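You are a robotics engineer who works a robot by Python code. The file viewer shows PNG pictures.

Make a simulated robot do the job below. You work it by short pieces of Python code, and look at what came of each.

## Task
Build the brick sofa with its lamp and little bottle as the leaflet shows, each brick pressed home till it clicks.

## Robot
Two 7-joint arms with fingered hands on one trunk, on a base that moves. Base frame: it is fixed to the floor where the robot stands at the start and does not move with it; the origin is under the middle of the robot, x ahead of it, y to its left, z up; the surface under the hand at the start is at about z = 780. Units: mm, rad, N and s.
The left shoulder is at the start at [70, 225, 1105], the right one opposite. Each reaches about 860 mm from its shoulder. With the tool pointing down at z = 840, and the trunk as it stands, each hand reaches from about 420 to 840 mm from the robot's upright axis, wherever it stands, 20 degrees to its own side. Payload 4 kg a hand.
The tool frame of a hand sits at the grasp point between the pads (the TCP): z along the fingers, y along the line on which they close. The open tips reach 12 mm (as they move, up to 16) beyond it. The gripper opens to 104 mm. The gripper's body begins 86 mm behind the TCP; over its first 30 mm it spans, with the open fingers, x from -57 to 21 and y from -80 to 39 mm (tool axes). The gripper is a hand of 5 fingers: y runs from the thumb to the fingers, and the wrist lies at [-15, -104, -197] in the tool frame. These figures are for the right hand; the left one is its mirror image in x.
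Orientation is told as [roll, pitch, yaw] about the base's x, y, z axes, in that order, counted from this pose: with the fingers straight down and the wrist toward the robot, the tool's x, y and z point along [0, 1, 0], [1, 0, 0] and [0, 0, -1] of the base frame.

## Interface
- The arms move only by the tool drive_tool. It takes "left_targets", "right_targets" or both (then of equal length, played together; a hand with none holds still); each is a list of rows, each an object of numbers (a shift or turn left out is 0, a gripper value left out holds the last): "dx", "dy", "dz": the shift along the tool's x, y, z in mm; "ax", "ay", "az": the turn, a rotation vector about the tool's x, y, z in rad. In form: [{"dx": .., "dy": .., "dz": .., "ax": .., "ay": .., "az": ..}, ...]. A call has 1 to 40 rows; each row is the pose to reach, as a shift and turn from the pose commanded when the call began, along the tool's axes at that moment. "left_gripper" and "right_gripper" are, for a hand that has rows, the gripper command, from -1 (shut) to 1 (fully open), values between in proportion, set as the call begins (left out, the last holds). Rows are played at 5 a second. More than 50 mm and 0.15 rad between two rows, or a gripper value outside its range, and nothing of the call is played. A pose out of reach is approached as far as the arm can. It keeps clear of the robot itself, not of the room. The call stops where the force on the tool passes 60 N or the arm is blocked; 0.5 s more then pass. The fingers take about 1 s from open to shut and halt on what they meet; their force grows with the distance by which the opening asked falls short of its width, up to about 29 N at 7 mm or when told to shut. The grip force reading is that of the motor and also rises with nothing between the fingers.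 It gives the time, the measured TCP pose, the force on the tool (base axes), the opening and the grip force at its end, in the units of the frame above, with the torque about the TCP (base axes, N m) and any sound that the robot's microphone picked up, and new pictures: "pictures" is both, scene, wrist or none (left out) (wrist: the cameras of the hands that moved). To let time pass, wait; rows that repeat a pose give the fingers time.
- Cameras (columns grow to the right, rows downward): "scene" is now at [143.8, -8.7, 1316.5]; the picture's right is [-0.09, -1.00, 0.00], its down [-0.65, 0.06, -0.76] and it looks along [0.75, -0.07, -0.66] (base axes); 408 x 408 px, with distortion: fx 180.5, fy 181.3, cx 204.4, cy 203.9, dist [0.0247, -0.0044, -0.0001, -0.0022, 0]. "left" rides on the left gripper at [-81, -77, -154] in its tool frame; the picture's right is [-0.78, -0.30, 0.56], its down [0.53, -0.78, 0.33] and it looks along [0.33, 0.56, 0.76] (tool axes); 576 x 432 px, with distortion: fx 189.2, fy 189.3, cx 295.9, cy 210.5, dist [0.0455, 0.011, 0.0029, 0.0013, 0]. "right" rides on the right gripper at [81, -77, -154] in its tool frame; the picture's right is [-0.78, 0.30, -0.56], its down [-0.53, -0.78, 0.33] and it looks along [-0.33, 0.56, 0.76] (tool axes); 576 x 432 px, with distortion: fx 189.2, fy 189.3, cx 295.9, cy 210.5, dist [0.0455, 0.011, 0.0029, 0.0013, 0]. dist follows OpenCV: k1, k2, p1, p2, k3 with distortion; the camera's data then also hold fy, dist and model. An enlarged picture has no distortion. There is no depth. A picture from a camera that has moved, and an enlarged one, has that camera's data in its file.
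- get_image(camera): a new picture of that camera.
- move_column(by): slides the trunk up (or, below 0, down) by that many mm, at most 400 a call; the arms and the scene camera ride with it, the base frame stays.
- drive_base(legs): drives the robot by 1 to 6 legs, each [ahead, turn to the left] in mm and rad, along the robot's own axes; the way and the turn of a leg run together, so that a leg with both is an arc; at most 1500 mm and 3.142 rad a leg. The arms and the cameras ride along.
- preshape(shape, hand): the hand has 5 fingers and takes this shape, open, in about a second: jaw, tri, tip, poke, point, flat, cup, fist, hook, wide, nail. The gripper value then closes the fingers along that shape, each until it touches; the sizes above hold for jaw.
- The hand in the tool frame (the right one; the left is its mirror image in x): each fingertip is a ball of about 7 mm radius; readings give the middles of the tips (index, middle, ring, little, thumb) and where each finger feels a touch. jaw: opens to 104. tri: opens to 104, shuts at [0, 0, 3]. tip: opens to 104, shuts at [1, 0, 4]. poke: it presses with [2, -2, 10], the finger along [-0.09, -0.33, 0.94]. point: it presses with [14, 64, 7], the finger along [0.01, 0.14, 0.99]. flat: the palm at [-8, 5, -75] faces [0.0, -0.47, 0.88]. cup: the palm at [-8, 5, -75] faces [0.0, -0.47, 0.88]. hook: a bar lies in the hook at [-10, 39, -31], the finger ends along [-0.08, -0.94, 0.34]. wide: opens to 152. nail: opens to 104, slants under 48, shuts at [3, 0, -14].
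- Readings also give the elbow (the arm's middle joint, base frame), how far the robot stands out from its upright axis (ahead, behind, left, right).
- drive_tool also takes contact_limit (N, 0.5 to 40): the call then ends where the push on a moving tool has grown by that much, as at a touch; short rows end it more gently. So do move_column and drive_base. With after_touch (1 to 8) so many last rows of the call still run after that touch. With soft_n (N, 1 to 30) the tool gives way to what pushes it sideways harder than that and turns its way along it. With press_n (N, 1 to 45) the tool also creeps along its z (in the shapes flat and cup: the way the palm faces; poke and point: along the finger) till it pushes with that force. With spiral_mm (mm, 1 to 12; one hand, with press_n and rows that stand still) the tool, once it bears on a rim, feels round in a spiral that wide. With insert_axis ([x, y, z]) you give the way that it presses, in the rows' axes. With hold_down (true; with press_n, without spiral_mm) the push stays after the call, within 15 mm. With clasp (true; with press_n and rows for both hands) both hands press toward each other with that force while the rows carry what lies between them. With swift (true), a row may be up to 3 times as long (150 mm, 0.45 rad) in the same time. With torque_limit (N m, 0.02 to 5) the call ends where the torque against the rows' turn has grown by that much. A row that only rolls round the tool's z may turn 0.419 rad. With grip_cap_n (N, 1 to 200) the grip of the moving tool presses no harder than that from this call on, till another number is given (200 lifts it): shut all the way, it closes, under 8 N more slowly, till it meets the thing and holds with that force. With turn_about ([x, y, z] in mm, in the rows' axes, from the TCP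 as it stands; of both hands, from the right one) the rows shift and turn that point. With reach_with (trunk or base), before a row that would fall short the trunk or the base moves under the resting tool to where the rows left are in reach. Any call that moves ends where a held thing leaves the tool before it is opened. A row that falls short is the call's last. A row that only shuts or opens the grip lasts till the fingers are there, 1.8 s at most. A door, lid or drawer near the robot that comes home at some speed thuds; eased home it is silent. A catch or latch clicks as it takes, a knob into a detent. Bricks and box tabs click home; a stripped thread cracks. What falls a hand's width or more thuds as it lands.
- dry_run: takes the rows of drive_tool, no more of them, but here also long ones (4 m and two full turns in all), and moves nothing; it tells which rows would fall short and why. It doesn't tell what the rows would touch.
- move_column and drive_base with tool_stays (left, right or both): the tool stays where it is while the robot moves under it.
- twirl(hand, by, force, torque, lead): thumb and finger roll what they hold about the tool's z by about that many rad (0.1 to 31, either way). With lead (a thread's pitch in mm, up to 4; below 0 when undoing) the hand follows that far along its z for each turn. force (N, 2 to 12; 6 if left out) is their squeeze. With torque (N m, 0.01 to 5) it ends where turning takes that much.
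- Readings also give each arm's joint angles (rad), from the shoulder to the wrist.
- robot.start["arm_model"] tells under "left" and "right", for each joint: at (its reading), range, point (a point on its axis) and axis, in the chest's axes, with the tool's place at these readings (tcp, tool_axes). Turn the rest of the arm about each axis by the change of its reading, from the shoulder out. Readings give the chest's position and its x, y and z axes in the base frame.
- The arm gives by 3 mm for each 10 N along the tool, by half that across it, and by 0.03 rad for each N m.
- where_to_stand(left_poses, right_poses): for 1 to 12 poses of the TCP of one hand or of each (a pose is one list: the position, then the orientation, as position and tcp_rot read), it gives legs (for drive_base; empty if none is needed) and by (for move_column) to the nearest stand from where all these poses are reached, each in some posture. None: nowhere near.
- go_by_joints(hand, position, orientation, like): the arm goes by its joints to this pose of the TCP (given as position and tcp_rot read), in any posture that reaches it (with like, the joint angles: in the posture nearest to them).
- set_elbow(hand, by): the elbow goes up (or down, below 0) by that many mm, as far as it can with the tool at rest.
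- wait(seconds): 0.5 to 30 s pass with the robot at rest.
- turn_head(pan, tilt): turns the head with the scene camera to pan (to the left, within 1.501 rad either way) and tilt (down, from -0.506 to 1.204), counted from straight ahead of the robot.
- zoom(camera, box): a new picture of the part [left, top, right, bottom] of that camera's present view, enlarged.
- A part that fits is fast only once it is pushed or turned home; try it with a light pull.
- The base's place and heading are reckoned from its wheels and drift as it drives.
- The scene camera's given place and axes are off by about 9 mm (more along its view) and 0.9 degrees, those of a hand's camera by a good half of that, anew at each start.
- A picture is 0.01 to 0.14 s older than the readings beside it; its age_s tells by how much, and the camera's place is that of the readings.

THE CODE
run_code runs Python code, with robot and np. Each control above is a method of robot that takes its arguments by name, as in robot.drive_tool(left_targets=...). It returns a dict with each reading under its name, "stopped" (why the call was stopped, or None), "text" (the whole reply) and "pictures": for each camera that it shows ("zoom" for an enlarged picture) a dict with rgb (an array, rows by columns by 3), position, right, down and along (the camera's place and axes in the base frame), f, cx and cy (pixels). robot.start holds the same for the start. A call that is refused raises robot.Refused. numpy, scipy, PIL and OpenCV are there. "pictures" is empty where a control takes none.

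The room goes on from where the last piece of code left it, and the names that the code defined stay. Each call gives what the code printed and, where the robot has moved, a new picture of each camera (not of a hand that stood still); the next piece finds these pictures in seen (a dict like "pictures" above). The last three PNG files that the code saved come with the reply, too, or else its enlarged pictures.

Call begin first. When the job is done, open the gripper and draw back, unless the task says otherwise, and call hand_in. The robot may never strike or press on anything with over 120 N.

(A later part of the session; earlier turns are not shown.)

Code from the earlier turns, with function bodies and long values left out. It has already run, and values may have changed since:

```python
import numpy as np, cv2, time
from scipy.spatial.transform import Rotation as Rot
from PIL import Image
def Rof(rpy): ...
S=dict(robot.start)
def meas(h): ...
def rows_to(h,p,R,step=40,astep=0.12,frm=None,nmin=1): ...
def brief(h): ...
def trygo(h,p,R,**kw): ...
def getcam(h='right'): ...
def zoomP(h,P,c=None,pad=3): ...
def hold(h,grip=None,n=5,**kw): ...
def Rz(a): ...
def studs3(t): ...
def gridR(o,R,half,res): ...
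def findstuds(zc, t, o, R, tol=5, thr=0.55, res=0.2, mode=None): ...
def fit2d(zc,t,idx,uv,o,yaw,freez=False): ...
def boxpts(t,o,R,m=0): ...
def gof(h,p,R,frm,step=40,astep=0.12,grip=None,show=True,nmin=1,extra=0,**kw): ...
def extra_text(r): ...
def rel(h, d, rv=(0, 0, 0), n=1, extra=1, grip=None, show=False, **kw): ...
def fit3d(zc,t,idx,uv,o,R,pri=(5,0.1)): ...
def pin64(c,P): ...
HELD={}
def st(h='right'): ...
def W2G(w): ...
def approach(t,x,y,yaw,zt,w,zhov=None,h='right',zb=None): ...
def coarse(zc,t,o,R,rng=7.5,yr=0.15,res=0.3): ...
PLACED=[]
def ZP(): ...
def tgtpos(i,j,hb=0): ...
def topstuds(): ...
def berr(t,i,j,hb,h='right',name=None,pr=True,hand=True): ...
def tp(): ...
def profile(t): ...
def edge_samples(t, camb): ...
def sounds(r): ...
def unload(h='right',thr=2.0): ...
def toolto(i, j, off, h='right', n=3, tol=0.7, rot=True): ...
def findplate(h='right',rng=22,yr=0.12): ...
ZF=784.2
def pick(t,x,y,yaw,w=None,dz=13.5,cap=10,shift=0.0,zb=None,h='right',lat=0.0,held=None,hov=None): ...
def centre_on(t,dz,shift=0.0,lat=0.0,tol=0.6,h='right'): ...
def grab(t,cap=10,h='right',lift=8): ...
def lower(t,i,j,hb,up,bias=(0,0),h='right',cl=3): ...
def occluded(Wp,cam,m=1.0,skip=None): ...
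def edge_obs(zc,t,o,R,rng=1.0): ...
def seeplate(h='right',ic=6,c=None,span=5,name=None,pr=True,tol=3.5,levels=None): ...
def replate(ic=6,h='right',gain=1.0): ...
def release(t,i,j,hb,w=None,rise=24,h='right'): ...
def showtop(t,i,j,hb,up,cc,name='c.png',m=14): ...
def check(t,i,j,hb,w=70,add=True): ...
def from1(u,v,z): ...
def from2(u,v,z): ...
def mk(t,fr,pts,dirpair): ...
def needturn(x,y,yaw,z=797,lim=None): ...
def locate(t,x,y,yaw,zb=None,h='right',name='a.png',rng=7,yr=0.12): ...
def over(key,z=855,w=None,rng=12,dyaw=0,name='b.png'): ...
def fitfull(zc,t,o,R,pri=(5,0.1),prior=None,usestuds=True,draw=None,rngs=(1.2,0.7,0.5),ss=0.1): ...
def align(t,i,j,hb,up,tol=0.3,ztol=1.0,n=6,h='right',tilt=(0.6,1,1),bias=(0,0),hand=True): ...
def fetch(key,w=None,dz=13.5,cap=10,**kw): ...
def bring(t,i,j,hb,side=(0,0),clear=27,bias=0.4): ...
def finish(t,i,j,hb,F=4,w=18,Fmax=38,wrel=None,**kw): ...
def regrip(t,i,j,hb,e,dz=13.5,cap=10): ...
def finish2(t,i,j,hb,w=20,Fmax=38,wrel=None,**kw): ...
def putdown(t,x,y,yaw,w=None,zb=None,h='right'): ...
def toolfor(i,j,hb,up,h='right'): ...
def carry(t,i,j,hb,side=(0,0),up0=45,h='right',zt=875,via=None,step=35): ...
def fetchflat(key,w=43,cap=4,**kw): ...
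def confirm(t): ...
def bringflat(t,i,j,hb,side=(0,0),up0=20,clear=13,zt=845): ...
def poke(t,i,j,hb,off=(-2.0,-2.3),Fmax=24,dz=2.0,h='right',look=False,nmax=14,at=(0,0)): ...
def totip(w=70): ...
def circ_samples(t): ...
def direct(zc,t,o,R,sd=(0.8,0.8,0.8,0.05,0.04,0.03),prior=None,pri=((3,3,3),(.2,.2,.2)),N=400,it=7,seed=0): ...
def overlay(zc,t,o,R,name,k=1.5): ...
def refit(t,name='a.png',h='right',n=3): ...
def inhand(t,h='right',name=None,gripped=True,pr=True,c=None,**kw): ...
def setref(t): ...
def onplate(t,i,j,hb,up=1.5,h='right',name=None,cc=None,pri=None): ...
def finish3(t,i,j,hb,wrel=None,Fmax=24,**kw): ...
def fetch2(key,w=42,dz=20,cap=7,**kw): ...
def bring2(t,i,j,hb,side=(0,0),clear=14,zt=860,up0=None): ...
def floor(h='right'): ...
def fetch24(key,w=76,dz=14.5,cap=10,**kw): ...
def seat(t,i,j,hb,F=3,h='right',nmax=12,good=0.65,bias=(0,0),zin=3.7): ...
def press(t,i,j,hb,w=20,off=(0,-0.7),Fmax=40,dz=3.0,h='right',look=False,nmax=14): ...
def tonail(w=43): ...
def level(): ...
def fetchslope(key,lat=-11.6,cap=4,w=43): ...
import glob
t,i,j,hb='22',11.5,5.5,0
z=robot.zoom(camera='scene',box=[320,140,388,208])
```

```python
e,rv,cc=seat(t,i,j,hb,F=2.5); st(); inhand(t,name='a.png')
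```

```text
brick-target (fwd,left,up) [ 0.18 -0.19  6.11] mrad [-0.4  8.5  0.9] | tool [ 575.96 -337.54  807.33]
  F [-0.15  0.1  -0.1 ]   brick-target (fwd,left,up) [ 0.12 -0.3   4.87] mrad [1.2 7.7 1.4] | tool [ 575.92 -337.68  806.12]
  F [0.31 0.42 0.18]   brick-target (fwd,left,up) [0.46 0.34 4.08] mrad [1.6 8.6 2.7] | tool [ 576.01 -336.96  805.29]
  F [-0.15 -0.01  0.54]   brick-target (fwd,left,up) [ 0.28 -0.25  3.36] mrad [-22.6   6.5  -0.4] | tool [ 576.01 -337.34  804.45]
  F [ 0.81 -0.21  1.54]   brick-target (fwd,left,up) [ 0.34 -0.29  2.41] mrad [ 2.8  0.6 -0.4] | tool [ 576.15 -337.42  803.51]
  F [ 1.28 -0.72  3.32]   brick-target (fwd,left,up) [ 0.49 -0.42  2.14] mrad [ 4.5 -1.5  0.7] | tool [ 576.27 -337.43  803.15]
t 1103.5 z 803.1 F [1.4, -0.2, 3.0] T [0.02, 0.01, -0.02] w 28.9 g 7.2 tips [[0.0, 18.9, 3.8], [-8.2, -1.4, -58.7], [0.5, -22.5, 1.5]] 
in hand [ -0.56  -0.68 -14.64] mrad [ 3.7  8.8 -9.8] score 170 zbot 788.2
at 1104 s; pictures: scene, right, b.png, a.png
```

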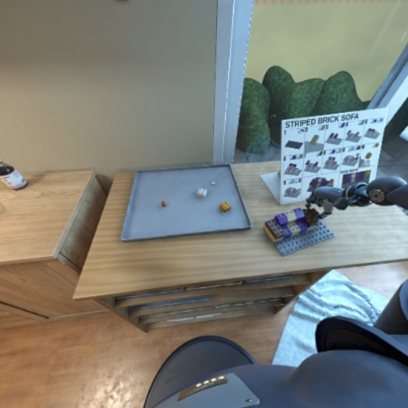

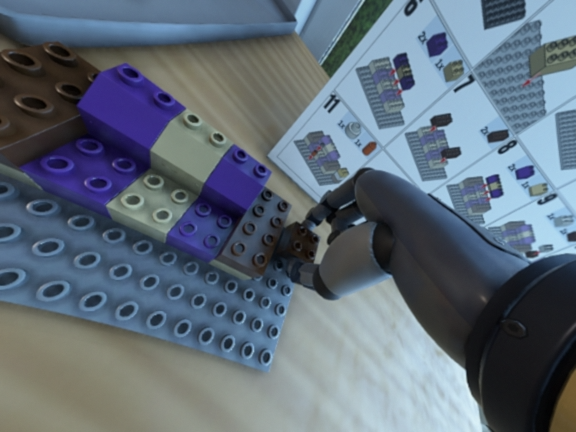

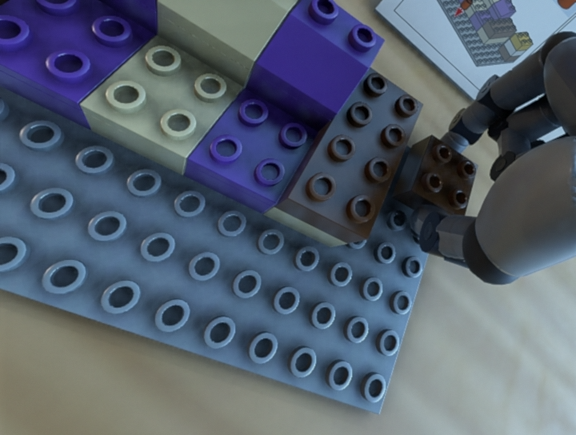

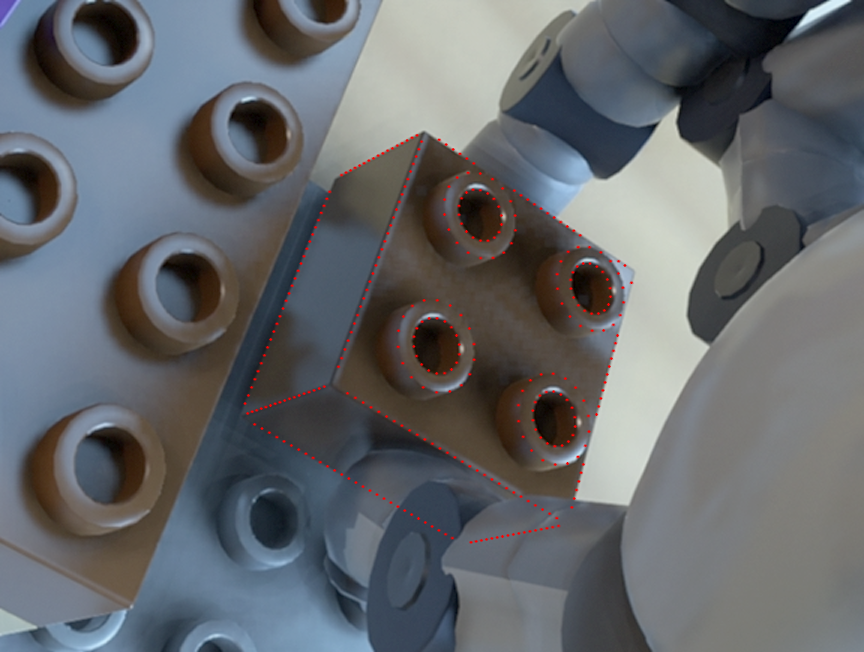

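```python
ok=finish3(t,i,j,hb,wrel=39); print(ok, len(PLACED))
```

```text
t 1105.5 z 800.8 F [0.5, 0.1, -0.2] T [0.02, 0.01, 0.0] w 39.3 g 0.1 tips [[-0.5, 26.8, 4.1], [-8.5, -3.8, -50.4], [0.9, -27.9, 3.3]] 
  on plate (fwd,left,up) [ 0.31 -0.26  2.66] mrad [ 1.8 -3.9 11.7] score 169
  tool err [-0.03 -0.34  0.15]
  F [-0.77 -0.28  2.56] T [0.04, -0.03, 0.0] tip [2.1, 0.9, 2.3] 
  F [-0.2  -0.46  5.05] T [0.06, -0.01, -0.03] tip [1.8, 0.1, 3.3] 
  F [ 0.29 -0.74  8.06] T [0.04, -0.01, 0.01] tip [2.0, 0.5, 3.3] 
  F [0.46 0.13 9.9 ] T [0.04, -0.04, 0.0] tip [2.3, 0.1, 3.2] 
  F [ 1.06 -0.42 11.69] T [0.05, 0.01, 0.01] tip [1.7, -0.2, 2.1] 
   SOUND: ['heard: click']
  F [ 4.19 -1.33 13.86] T [0.03, 0.03, 0.01] tip [3.2, -4.0, 0.0] 
CLICK
  [plate moved to 502.0 -272.2 yaw 0.3978]
plate now 502.0 -272.2 yaw 0.3979 (dz 0.5, n 26)
  on plate (fwd,left,up) [ 0.01 -0.04 -0.46] mrad [9.1 5.1 4.8] score 204
True 17
at 1120 s; pictures: scene, right, a.png
```

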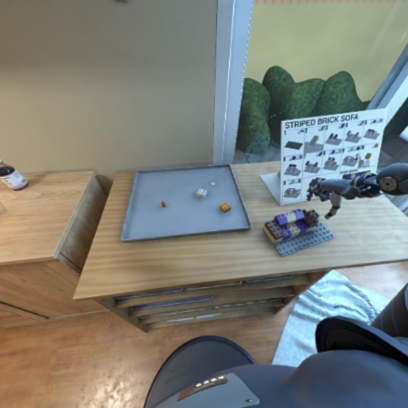

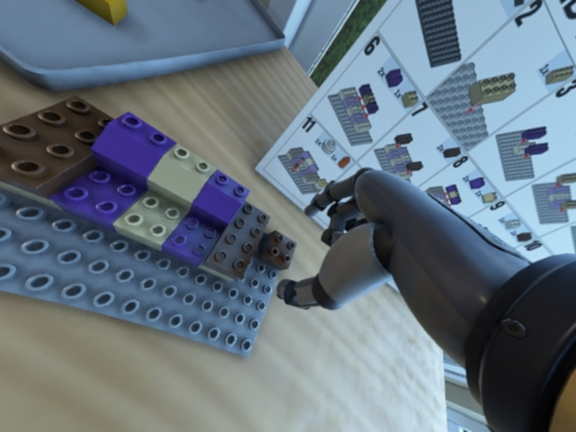

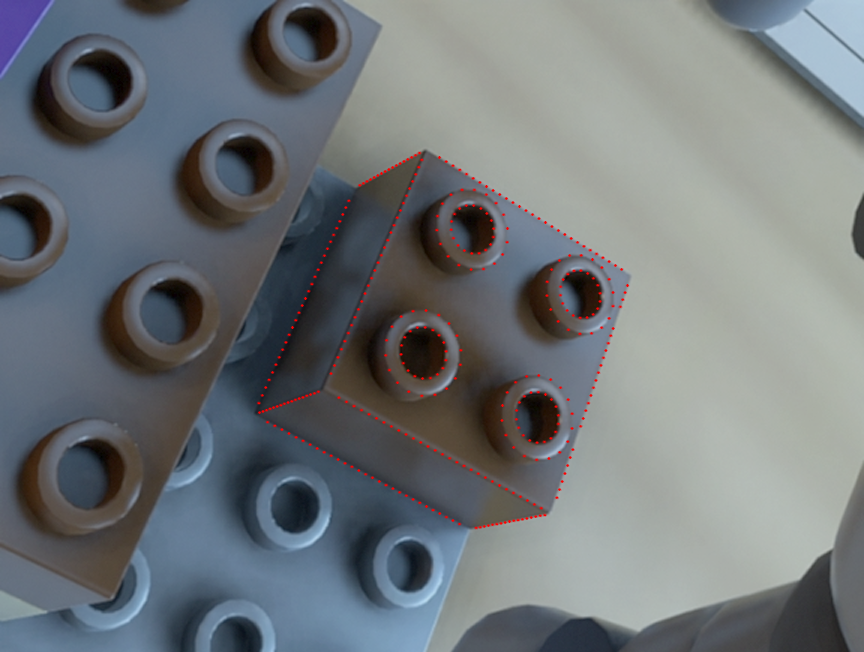

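```python
rel('right',[0,0,50],n=2,extra=0)
fetch2('W22',w=42,dz=16,cap=7); print(HELD['o'])
```

```text
located [668.27  69.52 784.2 ] yaw -0.298 n 4 minsc 1.26 rms 0.02
  shift from the map [-0.37  0.13] -0.082 q [1.389, 0.59, -1.51, 1.531, 0.777, -1.531, 1.6]
located [668.26  69.52 784.2 ] yaw -0.297 n 4 minsc 1.27 rms 0.02
located [669.24  69.36 784.2 ] yaw -0.295 n 4 minsc 1.26 rms 0.04
located [669.06  69.23 784.2 ] yaw -0.295 n 4 minsc 1.27 rms 0.05
located [668.52  70.49 784.2 ] yaw -0.296 n 4 minsc 1.25 rms 0.05
right t 1129.8 pos [667.3, 69.7, 801.0] rot [0.002, 0.003, -0.297] F [0.4, -0.5, -0.3] T [0.01, -0.03, 0.04] w 41.1 g 0.1 stop None
in hand [  0.64  -1.04 -16.31] mrad [-5.3 -1.  -9.5] score 184 zbot 784.5
in hand [  0.7   -1.14 -16.64] mrad [-7.  -2.7  4.3] score 187 zbot 784.4
in hand [ -1.13   0.45 -15.49] mrad [-9.4 -2.6 -9. ] score 182 zbot 783.9
t 1132.9 z 799.8 F [0.2, -0.5, 0.9] T [0.0, 0.0, -0.02] w 25.8 g 6.8 tips [[-0.2, 19.7, 4.9], [-9.4, -3.6, -55.1], [0.1, -21.8, 2.8]] 
in hand [ -0.68   0.3  -15.09] mrad [-11.2  11.3 -10.8] score 163 zbot 784.2
t 1133.9 z 805.4 F [0.1, 0.3, 0.0] T [0.0, -0.05, -0.01] w 25.7 g 7.1 tips [[-0.2, 19.7, 4.9], [-9.5, -2.2, -60.2], [0.1, -21.8, 2.8]] 
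in hand [ -0.66   0.18 -15.16] mrad [-11.8  12.  -12.8] score 159 zbot 790.3
in hand [ -0.6    0.17 -15.21] mrad [-10.   11.1 -11.6] score 159 zbot 790.2
[ 0.17 -0.6  15.21]
at 1135 s; pictures: scene, right, b.png, a.png
```

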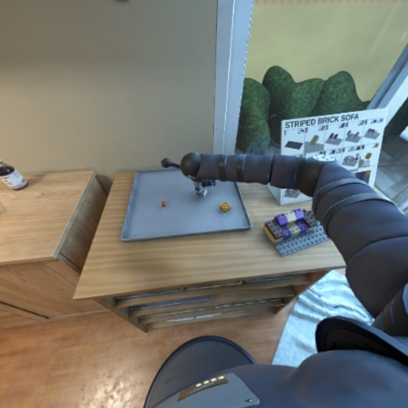

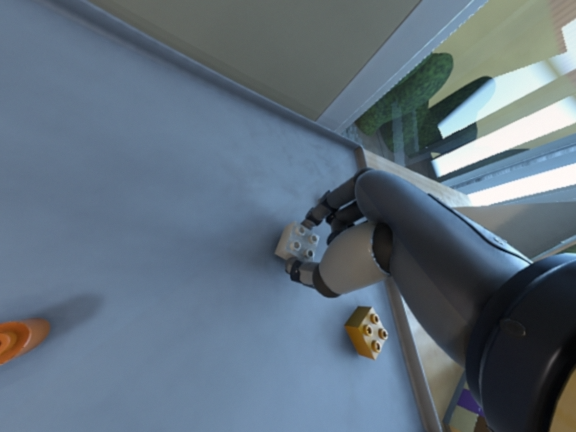

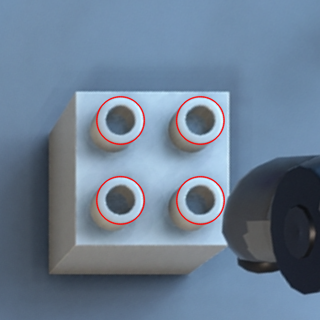

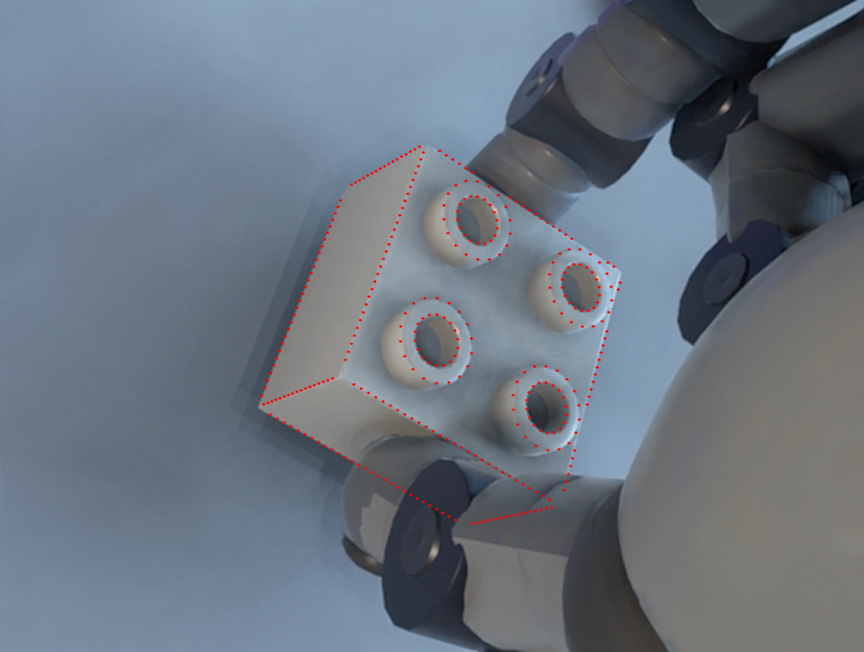

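```python
t,i,j,hb='22',11.5,5.5,19.2
carry(t,i,j,hb,(0,0),up0=26,zt=888,step=25,via=([540,-130,888],[0,0,0.4])); setref(t)
align(t,i,j,hb,14,tol=0.9,ztol=1.5,hand=True,tilt=(0.8,0.8,1),n=3)
lower(t,i,j,hb,7.5,cl=2)
e,rv,cc=align(t,i,j,hb,5.6,tol=0.5,n=3,tilt=(0.6,0.6,0.8)); st()
e,rv,cc=berr(t,i,j,hb,name='b.png')
```

```text
plate now 502.4 -271.3 yaw 0.3989 (dz 0.9, n 27)
t 1142.8 z 847.9 F [-0.4, -0.1, 0.8] T [0.02, -0.01, -0.01] w 25.7 g 7.3 tips [[-0.2, 19.7, 4.9], [-9.5, -2.2, -60.2], [0.1, -21.8, 2.8]] 
refit [ -0.6   0.  -15.5] mrad [-8.6 15.1 -3.6] score 172.2
refit [ -0.6   0.  -15.5] mrad [-8.6 15.1 -3.7] score 172.2
  brick-target (fwd,left,up) [-0.99  0.7  26.09] mrad [3.5 2.7 6.6] | tool [ 572.68 -336.64  847.11]
  brick-target (fwd,left,up) [ 0.02  1.17 13.71] mrad [3.  3.4 5.8] | tool [ 573.47 -335.81  834.71]
  brick-target (fwd,left,up) [-0.16  0.08 14.63] mrad [ 2.4  3.9 -2.1] | tool [ 573.71 -336.88  835.65]
  brick-target (fwd,left,up) [-0.18  0.1  14.65] mrad [ 2.7  4.2 -2.4] | tool [ 573.71 -336.88  835.65]
t 1145.2 z 828.5 F [-1.0, -0.2, -0.2] T [-0.01, -0.01, 0.02] w 25.7 g 7.2 tips [[-0.2, 19.7, 4.9], [-9.5, -2.2, -60.2], [0.1, -21.8, 2.8]] 
  brick-target (fwd,left,up) [0.93 0.69 7.96] mrad [ 2.3  4.7 -3. ] | tool [ 574.51 -335.89  828.95]
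  brick-target (fwd,left,up) [-0.47  0.32  5.89] mrad [ 2.1  7.3 -2. ] | tool [ 573.42 -336.75  826.89]
t 1145.9 z 827.7 F [-0.8, -0.5, 0.3] T [-0.03, 0.02, 0.0] w 25.7 g 7.5 tips [[-0.2, 19.7, 4.9], [-9.5, -2.2, -60.2], [0.1, -21.8, 2.8]] 
in hand [ -0.69   0.03 -15.49] mrad [-8.2 18.2 -3.9] score 175 zbot 811.9
plate: n 26 med 0.035 tool corr [ 0.1   1.39 -0.53] [-2.09 -0.54  1.8 ]
  brick-target (fwd,left,up) [-0.46  0.32  5.88] mrad [ 2.4  7.1 -2. ] | tool [ 573.42 -336.75  826.89]
at 1146 s; pictures: scene, right, a.png, b.png
```

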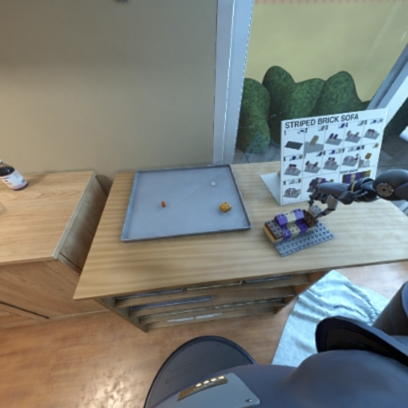

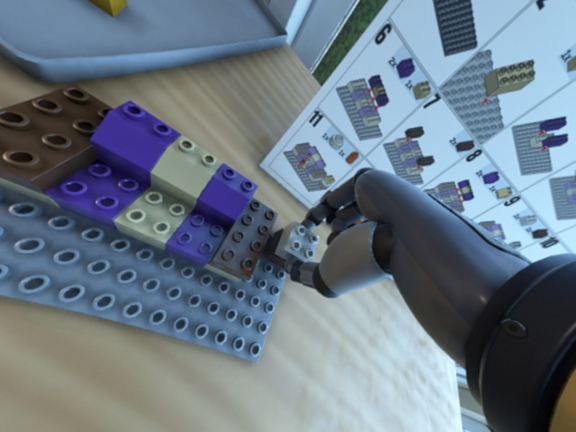

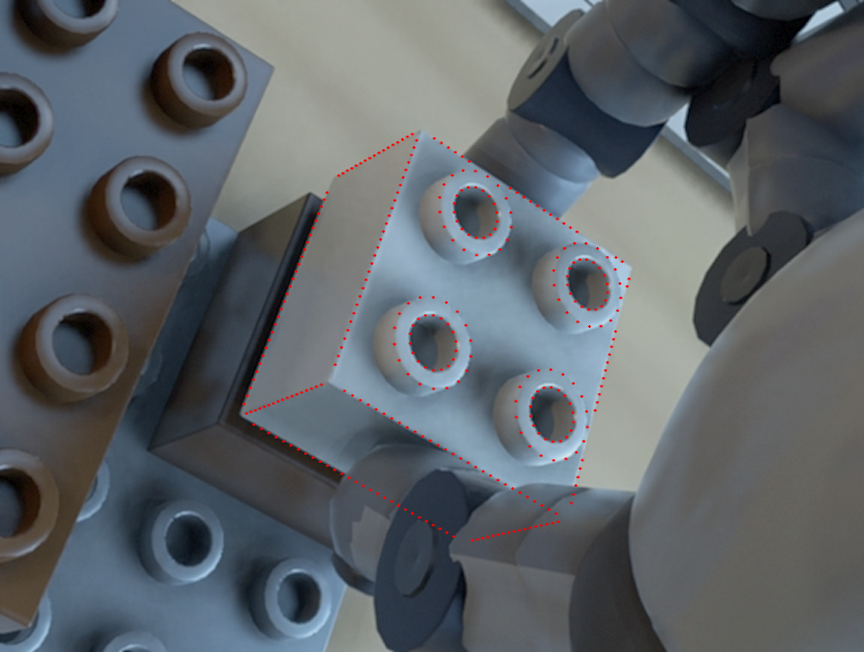

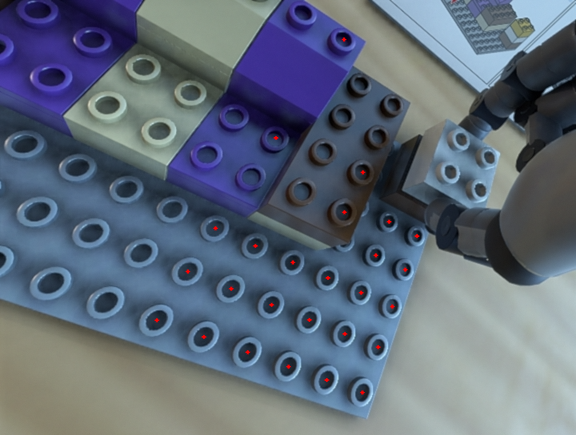

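```python
e,rv,cc=seat(t,i,j,hb,F=2.5); st(); inhand(t,name='a.png')
if e[2]<3.5 and np.abs(e[:2]).max()<0.7:
    ok=finish3(t,i,j,hb,wrel=39); print(ok,len(PLACED))
```

```text
brick-target (fwd,left,up) [-0.48  0.32  5.9 ] mrad [ 2.2  7.5 -2.1] | tool [ 573.42 -336.75  826.88]
  F [0.14 0.09 0.07]   brick-target (fwd,left,up) [-0.75 -0.83  4.73] mrad [ 3.4  2.6 -2.6] | tool [ 573.53 -337.97  825.72]
  F [-0.07 -0.09 -0.1 ]   [plate moved to 501.5 -273.0 yaw 0.3968]
  brick-target (fwd,left,up) [-0.31  0.09  3.66] mrad [-0.8  8.9 -2.9] | tool [ 572.6  -338.67  824.67]
  F [-0.17 -0.07  1.55]   brick-target (fwd,left,up) [-0.23  0.07  3.37] mrad [ 2.5  7.  -2.5] | tool [ 572.61 -338.67  824.25]
  F [-1.38  0.09  4.04]   brick-target (fwd,left,up) [-0.06 -0.08  2.88] mrad [ 7.4  8.5 -0.4] | tool [ 572.94 -338.7   823.6 ]
t 1148.7 z 823.0 F [-1.5, -0.4, 4.5] T [-0.02, 0.01, 0.01] w 25.5 g 6.8 tips [[-0.2, 19.7, 4.9], [-9.5, -2.2, -60.2], [0.1, -21.8, 2.8]] 
in hand [ -0.7   -0.07 -15.24] mrad [-1.4 19.2 -1.3] score 174 zbot 807.6
t 1150.9 z 823.8 F [-0.6, 0.9, 0.1] T [0.01, -0.01, 0.03] w 37.2 g 0.1 tips [[-0.9, 25.9, 3.5], [-8.0, -4.7, -47.7], [-1.7, -28.0, 3.0]] 
  on plate (fwd,left,up) [-0.01 -0.04  2.87] mrad [8.2 3.2 3.5] score 197
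  tool err [-0.55 -0.17 -0.44]
  F [0.08 0.98 2.93] T [0.0, 0.01, -0.02] tip [1.5, -0.2, 3.6] 
  F [-0.44  1.08  5.67] T [0.07, -0.02, 0.0] tip [1.2, -1.1, 2.8] 
  F [ 0.07 -0.03  7.56] T [0.07, 0.01, -0.01] tip [1.8, 0.8, 3.4] 
  F [-0.17  1.22  9.51] T [0.04, 0.0, 0.02] tip [2.1, -0.3, 2.8] 
   SOUND: ['heard: click']
  F [-1.66 -0.74 12.04] T [0.05, 0.06, -0.01] tip [3.4, -2.2, 1.6] 
CLICK
plate now 502.8 -272.3 yaw 0.3987 (dz -0.1, n 26)
  on plate (fwd,left,up) [-0.19  0.06  0.06] mrad [-1.9  2.5  2.5] score 176
True 18
at 1167 s; pictures: scene, right, b.png, a.png
```

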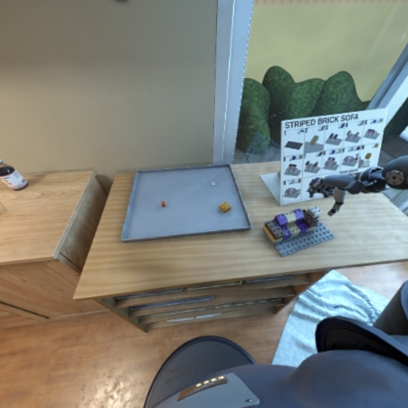

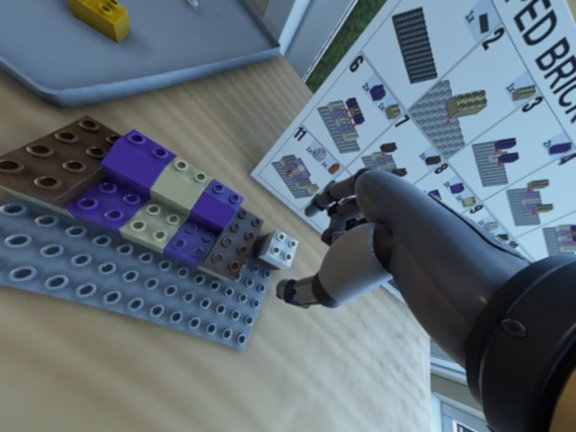

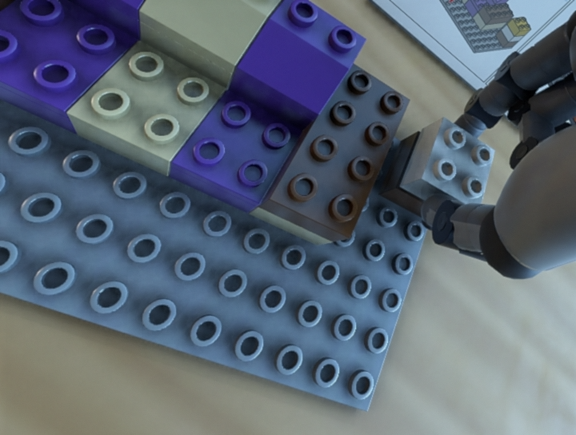

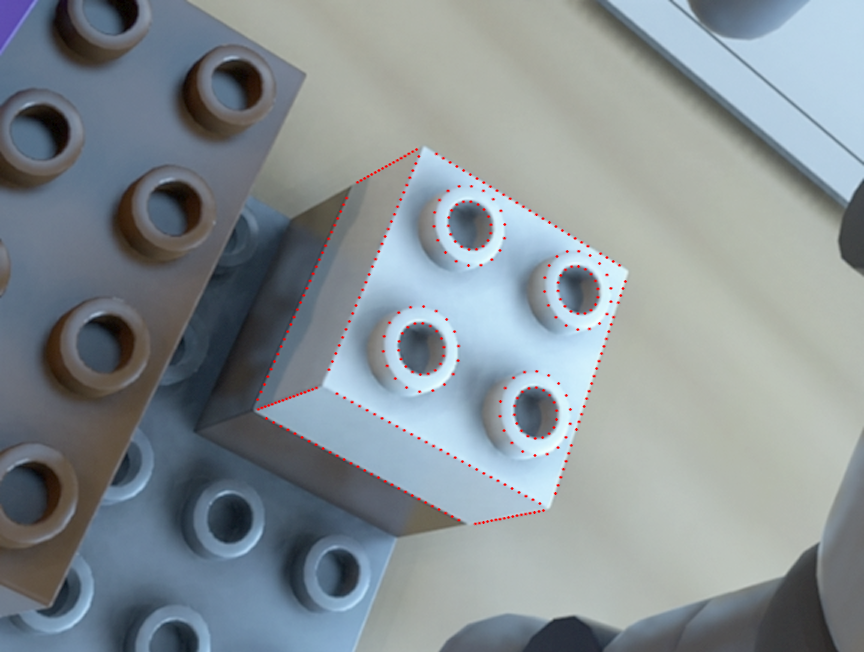

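```python
p,_=meas('right'); rel('right',[0,0,885-p[2]],n=2,extra=0)
trygo('right',[540,-130,885],Rof([0,0,0.5]),step=35,show=False)
fetch2('Y22',w=42,dz=16,cap=7); print(HELD['o'])
```

```text
located [597.93 -25.96 784.2 ] yaw 0.654 n 4 minsc 1.15 rms 0.02
  shift from the map [ 0.78 -1.46] -0.002 q [1.271, 1.134, -1.449, 1.97, 0.983, -0.969, 0.733]
located [597.9  -26.02 784.2 ] yaw 0.654 n 4 minsc 1.17 rms 0.03
located [597.74 -25.97 784.2 ] yaw 0.652 n 4 minsc 1.11 rms 0.04
located [597.87 -26.29 784.2 ] yaw 0.654 n 4 minsc 1.11 rms 0.04
right t 1175.5 pos [599.0, -25.7, 801.5] rot [-0.001, -0.007, 0.653] F [-0.4, 0.9, 0.1] T [-0.02, 0.0, 0.02] w 42.1 g 0.1 stop None
in hand [ -1.43   1.17 -17.02] mrad [4.8 1.1 1.3] score 200 zbot 784.0
in hand [ -0.28  -1.05 -16.99] mrad [6.  1.1 1.8] score 196 zbot 783.6
in hand [  0.46  -0.33 -16.36] mrad [23.   1.6  4.1] score 196 zbot 783.0
t 1178.7 z 800.0 F [-0.5, -0.2, 0.4] T [0.0, 0.01, 0.01] w 28.1 g 6.9 tips [[0.5, 21.1, 3.9], [-7.7, -3.4, -54.2], [-0.5, -20.5, 2.8]] 
in hand [  1.2   -0.45 -16.03] mrad [23.8  2.9 -0.8] score 172 zbot 783.3
t 1179.6 z 805.0 F [0.1, -0.3, 0.6] T [0.01, -0.01, 0.0] w 28.1 g 6.6 tips [[0.5, 21.1, 3.9], [-8.2, -2.4, -58.1], [-0.5, -20.5, 2.8]] 
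in hand [  1.09  -0.4  -15.96] mrad [27.2  5.9 -5. ] score 174 zbot 789.2
in hand [  1.07  -0.39 -15.94] mrad [26.9  6.1 -5.4] score 172 zbot 789.0
[-0.39  1.07 15.94]
at 1181 s; pictures: scene, right, b.png, a.png
```

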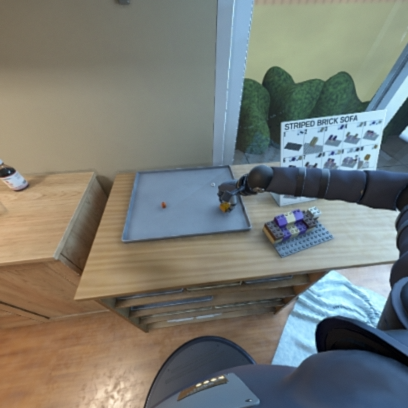

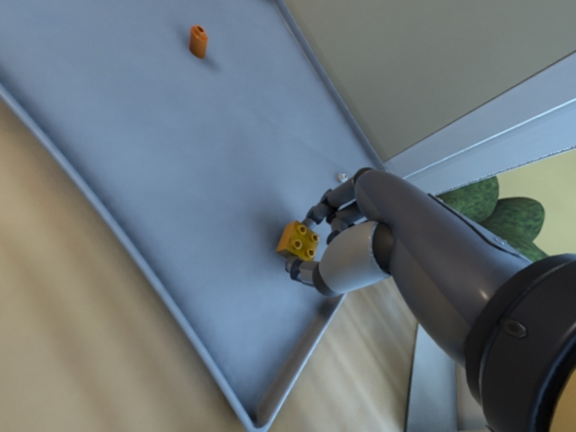

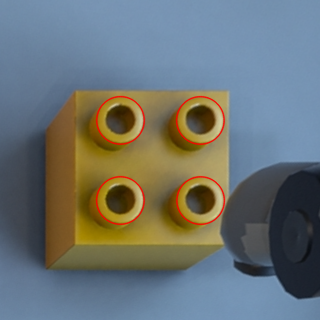

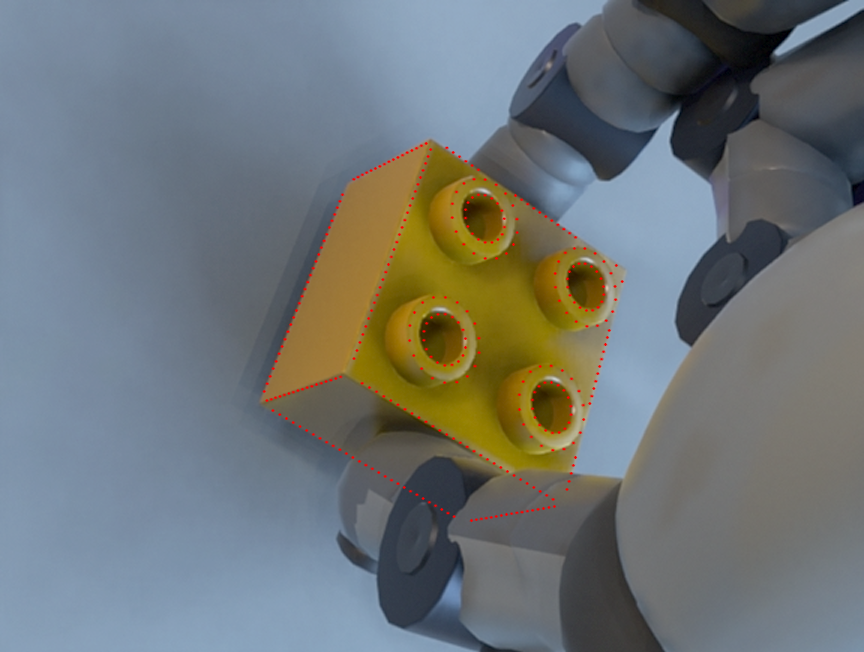

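```python
t,i,j,hb='22',11.5,5.5,38.4
carry(t,i,j,hb,(0,0),up0=26,zt=888,step=25,via=([540,-130,888],[0,0,0.4])); setref(t)
align(t,i,j,hb,14,tol=0.9,ztol=1.5,hand=True,tilt=(0.8,0.8,1),n=3)
lower(t,i,j,hb,7.5,cl=2)
e,rv,cc=align(t,i,j,hb,5.6,tol=0.5,n=3,tilt=(0.6,0.6,0.8)); st()
e,rv,cc=berr(t,i,j,hb,name='b.png')
```

```text
plate now 503.3 -272.1 yaw 0.3997 (dz 0.6, n 29)
t 1187.9 z 864.9 F [0.3, 0.0, 0.1] T [0.02, -0.01, -0.02] w 0.1 g 7.2 tips [[1.9, 6.1, 3.6], [-7.5, -2.1, -58.9], [0.3, -3.1, 2.9]] 
refit [ -0.72   2.15 -13.5 ] mrad [187.4  26.5  75.5] score 91.7
refit [ -1.01   2.41 -13.16] mrad [184.9  33.   77.1] score 91.7
  brick-target (fwd,left,up) [-2.38  1.1  26.91] mrad [162.9  29.3  92.4] | tool [ 573.68 -339.03  864.68]
  brick-target (fwd,left,up) [-1.09 -2.71 15.44] mrad [-26.9   1.9  43.9] | tool [ 575.01 -339.16  853.46]
  brick-target (fwd,left,up) [ 0.25  1.08 15.44] mrad [  8.  -10.9  13.2] | tool [ 574.85 -336.05  853.47]
  brick-target (fwd,left,up) [-0.1   0.37 14.26] mrad [ -0.8 -13.  -29. ] | tool [ 574.86 -336.81  852.14]
  brick-target (fwd,left,up) [-0.16  0.39 14.24] mrad [ -5.   -9.5 -31.5] | tool [ 574.85 -336.81  852.15]
t 1191.0 z 845.0 F [0.4, -0.5, 0.4] T [0.0, 0.01, 0.01] w 0.1 g 6.8 tips [[1.9, 6.1, 3.6], [-7.5, -2.1, -58.9], [0.3, -3.1, 2.9]] 
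  brick-target (fwd,left,up) [-0.01 -0.52  6.39] mrad [ -6.   -3.  -14.7] | tool [ 575.12 -337.11  844.43]
  brick-target (fwd,left,up) [ 0.21 -0.12  6.36] mrad [-2.2  1.5  4.1] | tool [ 575.36 -336.77  844.35]
t 1191.7 z 844.9 F [0.1, -0.6, 0.3] T [0.03, 0.02, -0.02] w 0.1 g 7.4 tips [[1.9, 6.1, 3.6], [-7.5, -2.1, -58.9], [0.3, -3.1, 2.9]] 
in hand [ -1.13   1.16 -13.31] mrad [138.9  15.  131. ] score 92 zbot 831.1
plate: n 32 med 0.033 tool corr [ 1.5   0.47 -0.12] [-0.79 -0.3  -0.04]
  brick-target (fwd,left,up) [ 0.24 -0.29  6.28] mrad [-6.5  2.1  4.3] | tool [ 575.36 -336.77  844.35]
at 1192 s; pictures: scene, right, a.png, b.png
```

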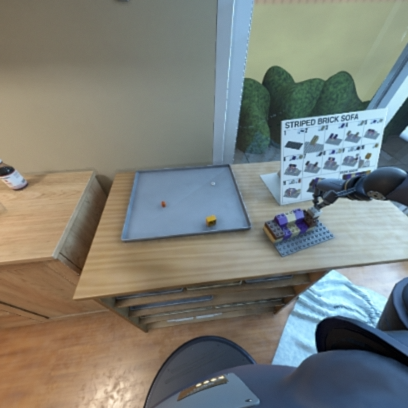

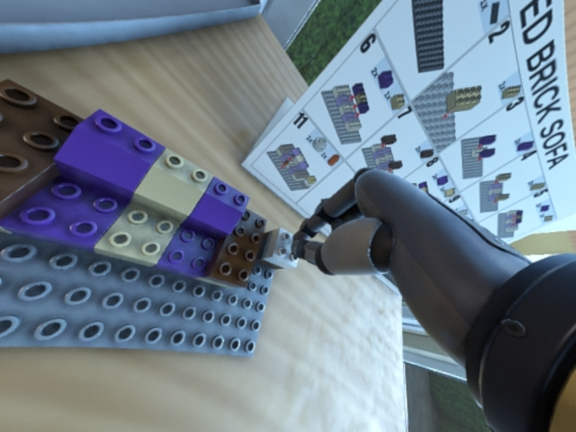

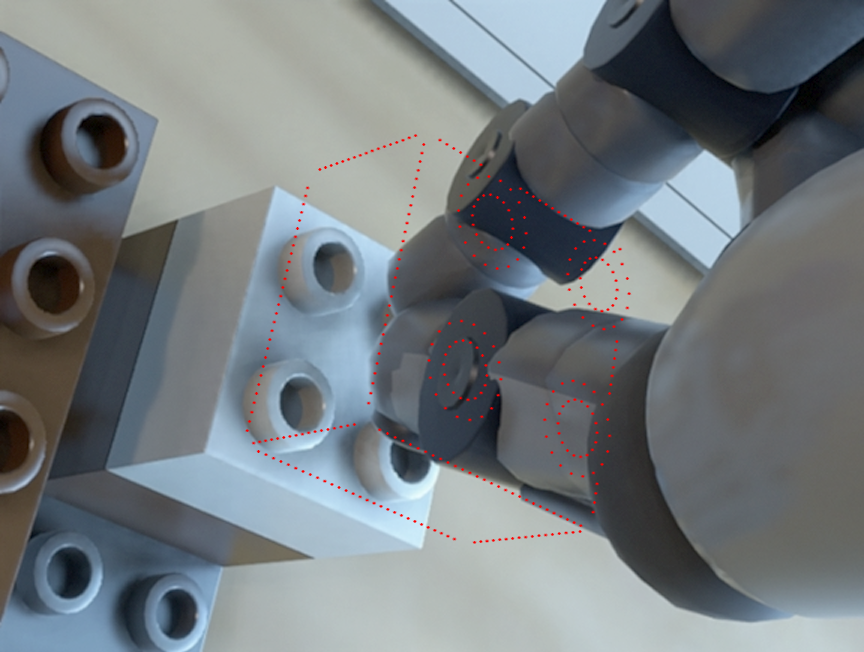

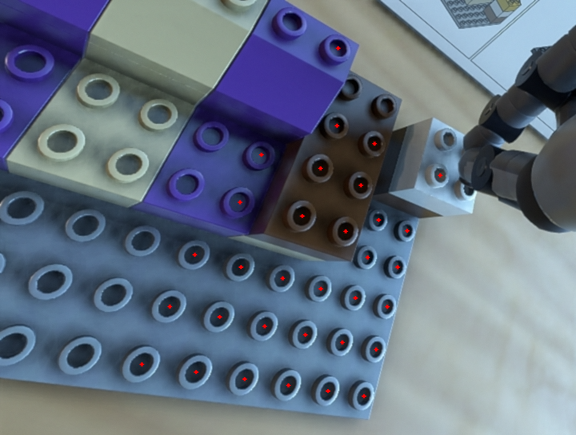

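```python
rel('right',[0,0,42],n=3,extra=0); hold('right',W2G(46),3)
trygo('right',[540,-130,885],Rof([0,0,0.4]),step=35,show=False)
trygo('right',[535,15,875],Rof([0,0,0.4]),step=35,show=False); hold('right',None,2)
z=robot.zoom(camera='scene',box=[180,190,248,258]); Image.fromarray(z['pictures']['zoom']['rgb']).save('b.png')
z=robot.zoom(camera='right',box=[220,200,340,320]); Image.fromarray(z['pictures']['zoom']['rgb']).save('a.png')
```

```text
at 1198 s; pictures: scene, right, b.png, a.png
```

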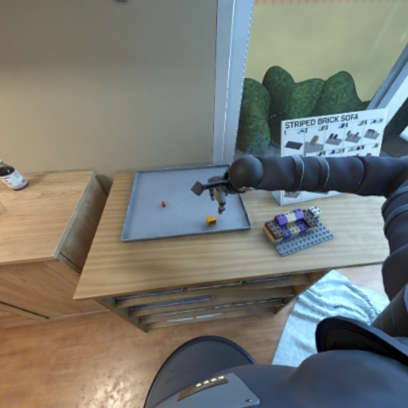

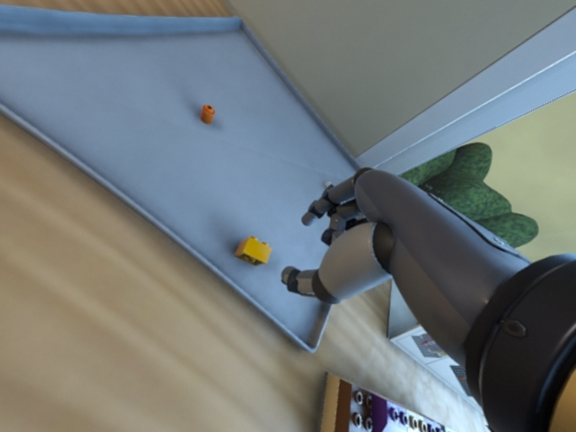

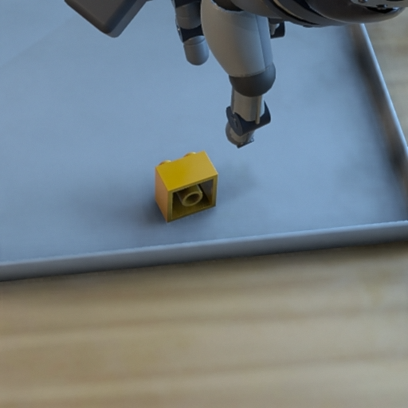

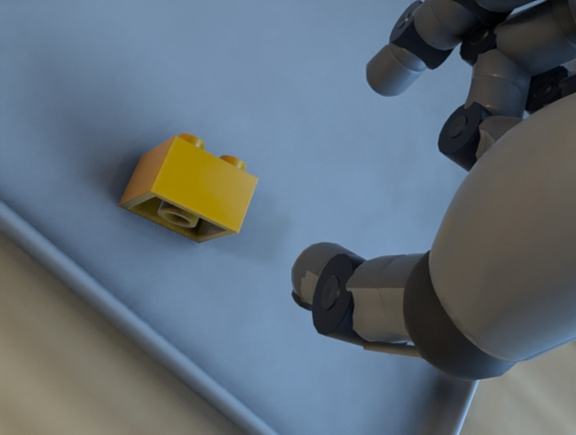

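```python
zz=z['pictures']['zoom']
def bp(c,u,v,zt):
    d=np.array(c['along'])+np.array(c['right'])*(u-c['cx'])/c['f']+np.array(c['down'])*(v-c['cy'])/c['f']; p=np.array(c['position']); return p+d*(zt-p[2])/d[2]
C=np.array([bp(zz,u,v,ZF+31.7) for u,v in [(176,137),(258,177),(240,232),(152,191)]]); print(C.round(1), np.linalg.norm(np.roll(C,-1,0)-C,axis=1))
fw=(C[0]+C[1]-C[2]-C[3]); psi=np.arctan2(fw[1],fw[0]); wv=C[0]+C[3]-C[1]-C[2]; psi2=np.arctan2(wv[1],wv[0])-np.pi/2; print(psi,psi2)
Ry=lambda a: Rot.from_rotvec([0,a,0]).as_matrix()
Rb=Rz(psi2)@Ry(np.pi/2); ob=(C[2]+C[3])/2; ob[2]=ZF+15.85
zc=zoomP('right',boxpts('22',ob,Rb,14)); overlay(zc,'22',ob,Rb,'a.png')
```

```text
[[533.4  43.5 815.9]
 [547.8  15.2 815.9]
 [530.5   6.1 815.9]
 [516.2  35.1 815.9]] [31.74 19.54 32.33 19.09]
0.4681645136380419 0.4646984005879813
at 1198 s; pictures: a.png
```

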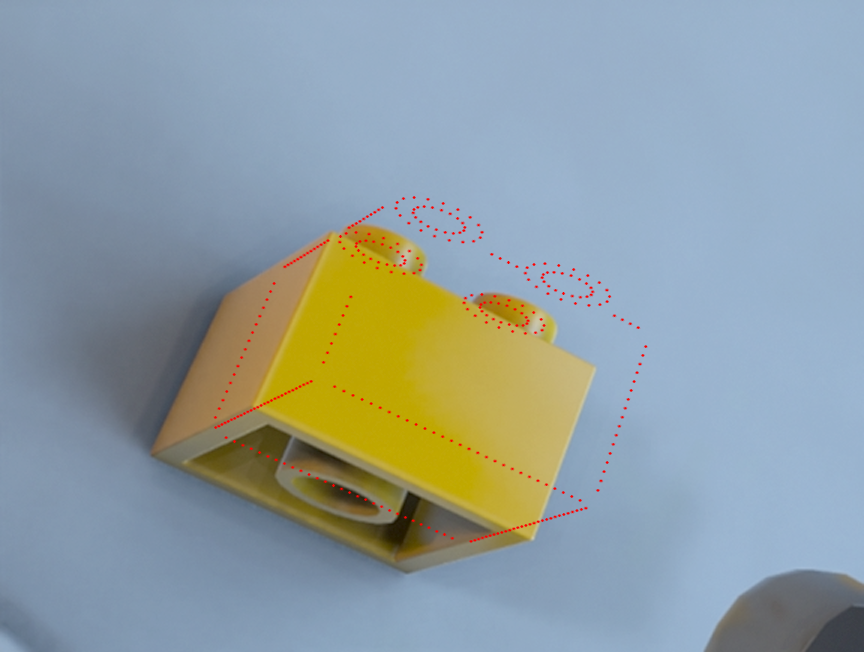

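```python
from scipy.optimize import least_squares
print(zc['rgb'].shape); k=864/zc['rgb'].shape[1]
h_=15.72
M=np.array([[-h_,h_,19.2],[-h_,-h_,19.2],[-h_,-h_,0],[-h_,h_,0],[h_,h_,0],[h_,-h_,0]]); U=np.array([(333,233),(595,369),(532,540),(259,404),(152,456),(409,573)])/k
def res(x):
    R=Rz(x[2])@Ry(np.pi/2); return (np.c_[pin64(zc,np.array([x[0],x[1],ZF+h_])+M@R.T)]-U).ravel()
s_=least_squares(res,[ob[0],ob[1],psi2]); print(s_.x,np.abs(s_.fun).max())
psi=s_.x[2]; ob=np.array([s_.x[0],s_.x[1],ZF+h_]); Rb=Rz(psi)@Ry(np.pi/2); overlay(zc,'22',ob,Rb,'a.png')
def leanR(yaw,a):  # a>0: wrist leans to the tool's left (camera side)
    f=np.array([np.cos(yaw),np.sin(yaw),0]); return Rot.from_rotvec(-a*f).as_matrix()@Rof([0,0,yaw])
print(leanR(0,0.5)@np.array([0,0,-1.]))
cpt=ob+Rb@[0,0,12]
for a in (0,-0.4,-0.6):
    print('pick',a,robot.dry_run(right_targets=rows_to('right',cpt,leanR(psi+np.pi/2,a),150,0.4))['text'][:330])
for yw in (0.4,0.9,1.4):
  for a in (0.8,):
    print('put',yw,a,robot.dry_run(right_targets=rows_to('right',[600,80,797],leanR(yw,a),150,0.4))['text'][:330])
```

```text
(435, 576, 3)
[516.62  22.29   0.44] 3.997653204511579
[0.   0.48 0.88]
pick 0 every row is in reach
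right fingertips at the last pose, as now bent (base frame): [[514.0, 55.0, 796.0], [537.0, 28.0, 846.0], [553.0, 32.0, 854.0], [563.0, 36.0, 861.0], [540.0, 0.0, 796.0]]
pick -0.4 every row is in reach
right fingertips at the last pose, as now bent (base frame): [[513.0, 55.0, 796.0], [553.0, 36.0, 839.0], [570.0, 41.0, 840.0], [582.0, 45.0, 842.0], [539.0, 0.0, 797.0]]
pick -0.6 every row is in reach
right fingertips at the last pose, as now bent (base frame): [[512.0, 54.0, 796.0], [559.0, 39.0, 833.0], [577.0, 44.0, 831.0], [589.0, 49.0, 830.0], [538.0, -1.0, 797.0]]
put 0.4 0.8 every row is in reach
right fingertips at the last pose, as now bent (base frame): [[628.0, 90.0, 793.0], [585.0, 104.0, 836.0], [585.0, 98.0, 853.0], [585.0, 95.0, 865.0], [572.0, 67.0, 794.0]]
put 0.9 0.8 every row is in reach
right fingertips at the last pose, as now bent (base frame): [[620.0, 102.0, 793.0], [576.0, 95.0, 836.0], [578.0, 89.0, 853.0], [580.0, 86.0, 865.0], [582.0, 55.0, 794.0]]
put 1.4 0.8 every row is in reach
right fingertips at the last pose, as now bent (base frame): [[607.0, 110.0, 794.0], [572.0, 81.0, 836.0], [577.0, 78.0, 853.0], [579.0, 76.0, 865.0], [596.0, 50.0, 794.0]]
at 1198 s; pictures: scene, a.png
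```

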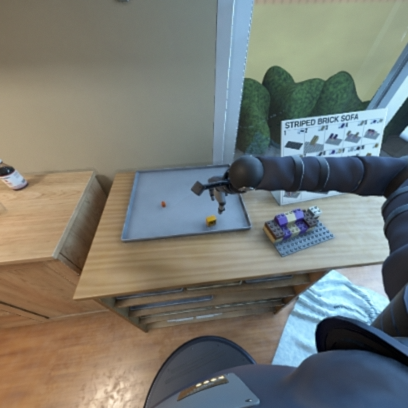

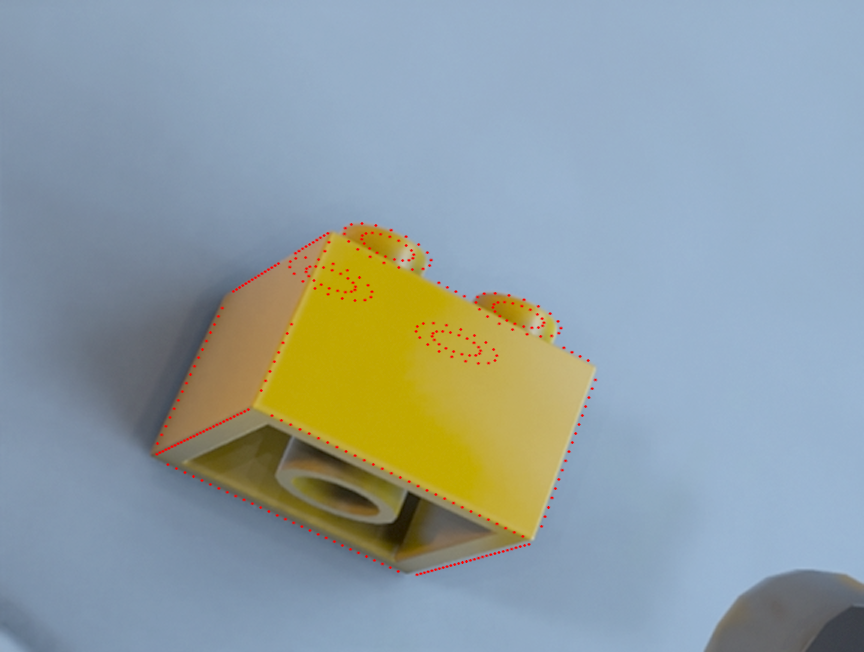

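```python
def fitfree(t,o,R,name='a.png',sd=(1.5,1.5,1.5,0.03,0.03,0.03),n=3,pri=((4,4,4),(.1,.1,.1))):
    c=getcam('right'); zc=zoomP('right',boxpts(t,o,R,12),c)
    r=max([direct(zc,t,o,R,sd=sd,N=800,it=10,seed=s,pri=pri) for s in range(n)],key=lambda r:r[2])
    if name: overlay(zc,t,r[0],r[1],name)
    p,Rt=c['tool']; print('fit',r[0].round(1),'score %.0f'%r[2],'in tool',(Rt.T@(r[0]-p)).round(1)); return r[0],r[1],c
Rt=leanR(psi+np.pi/2,-0.6); cpt=ob+Rb@[0,0,10]
trygo('right',[cpt[0]+20,cpt[1]+10,875],Rof([0,0,psi+np.pi/2]),step=35,show=False,grip=W2G(44))
trygo('right',cpt-Rt@[0,0,45],Rt,step=15,show=False); hold('right',None,2); brief('right')
o2,R2,c=fitfree('22',ob,Rb); print(ob, Rot.from_matrix(R2@Rb.T).as_rotvec())
```

```text
right t 1203.5 pos [549.9, 38.6, 836.0] rot [0.606, 0.005, 2.011] F [-0.2, 0.3, -0.7] T [0.0, 0.0, 0.0] w 44.6 g 0.1 stop None
fit [516.6  22.8 799.5] score 191 in tool [ 8.9  0.8 51.6]
[516.62  22.29 799.92] [-0.01 -0.01 -0.  ]
at 1204 s; pictures: scene, right, a.png
```

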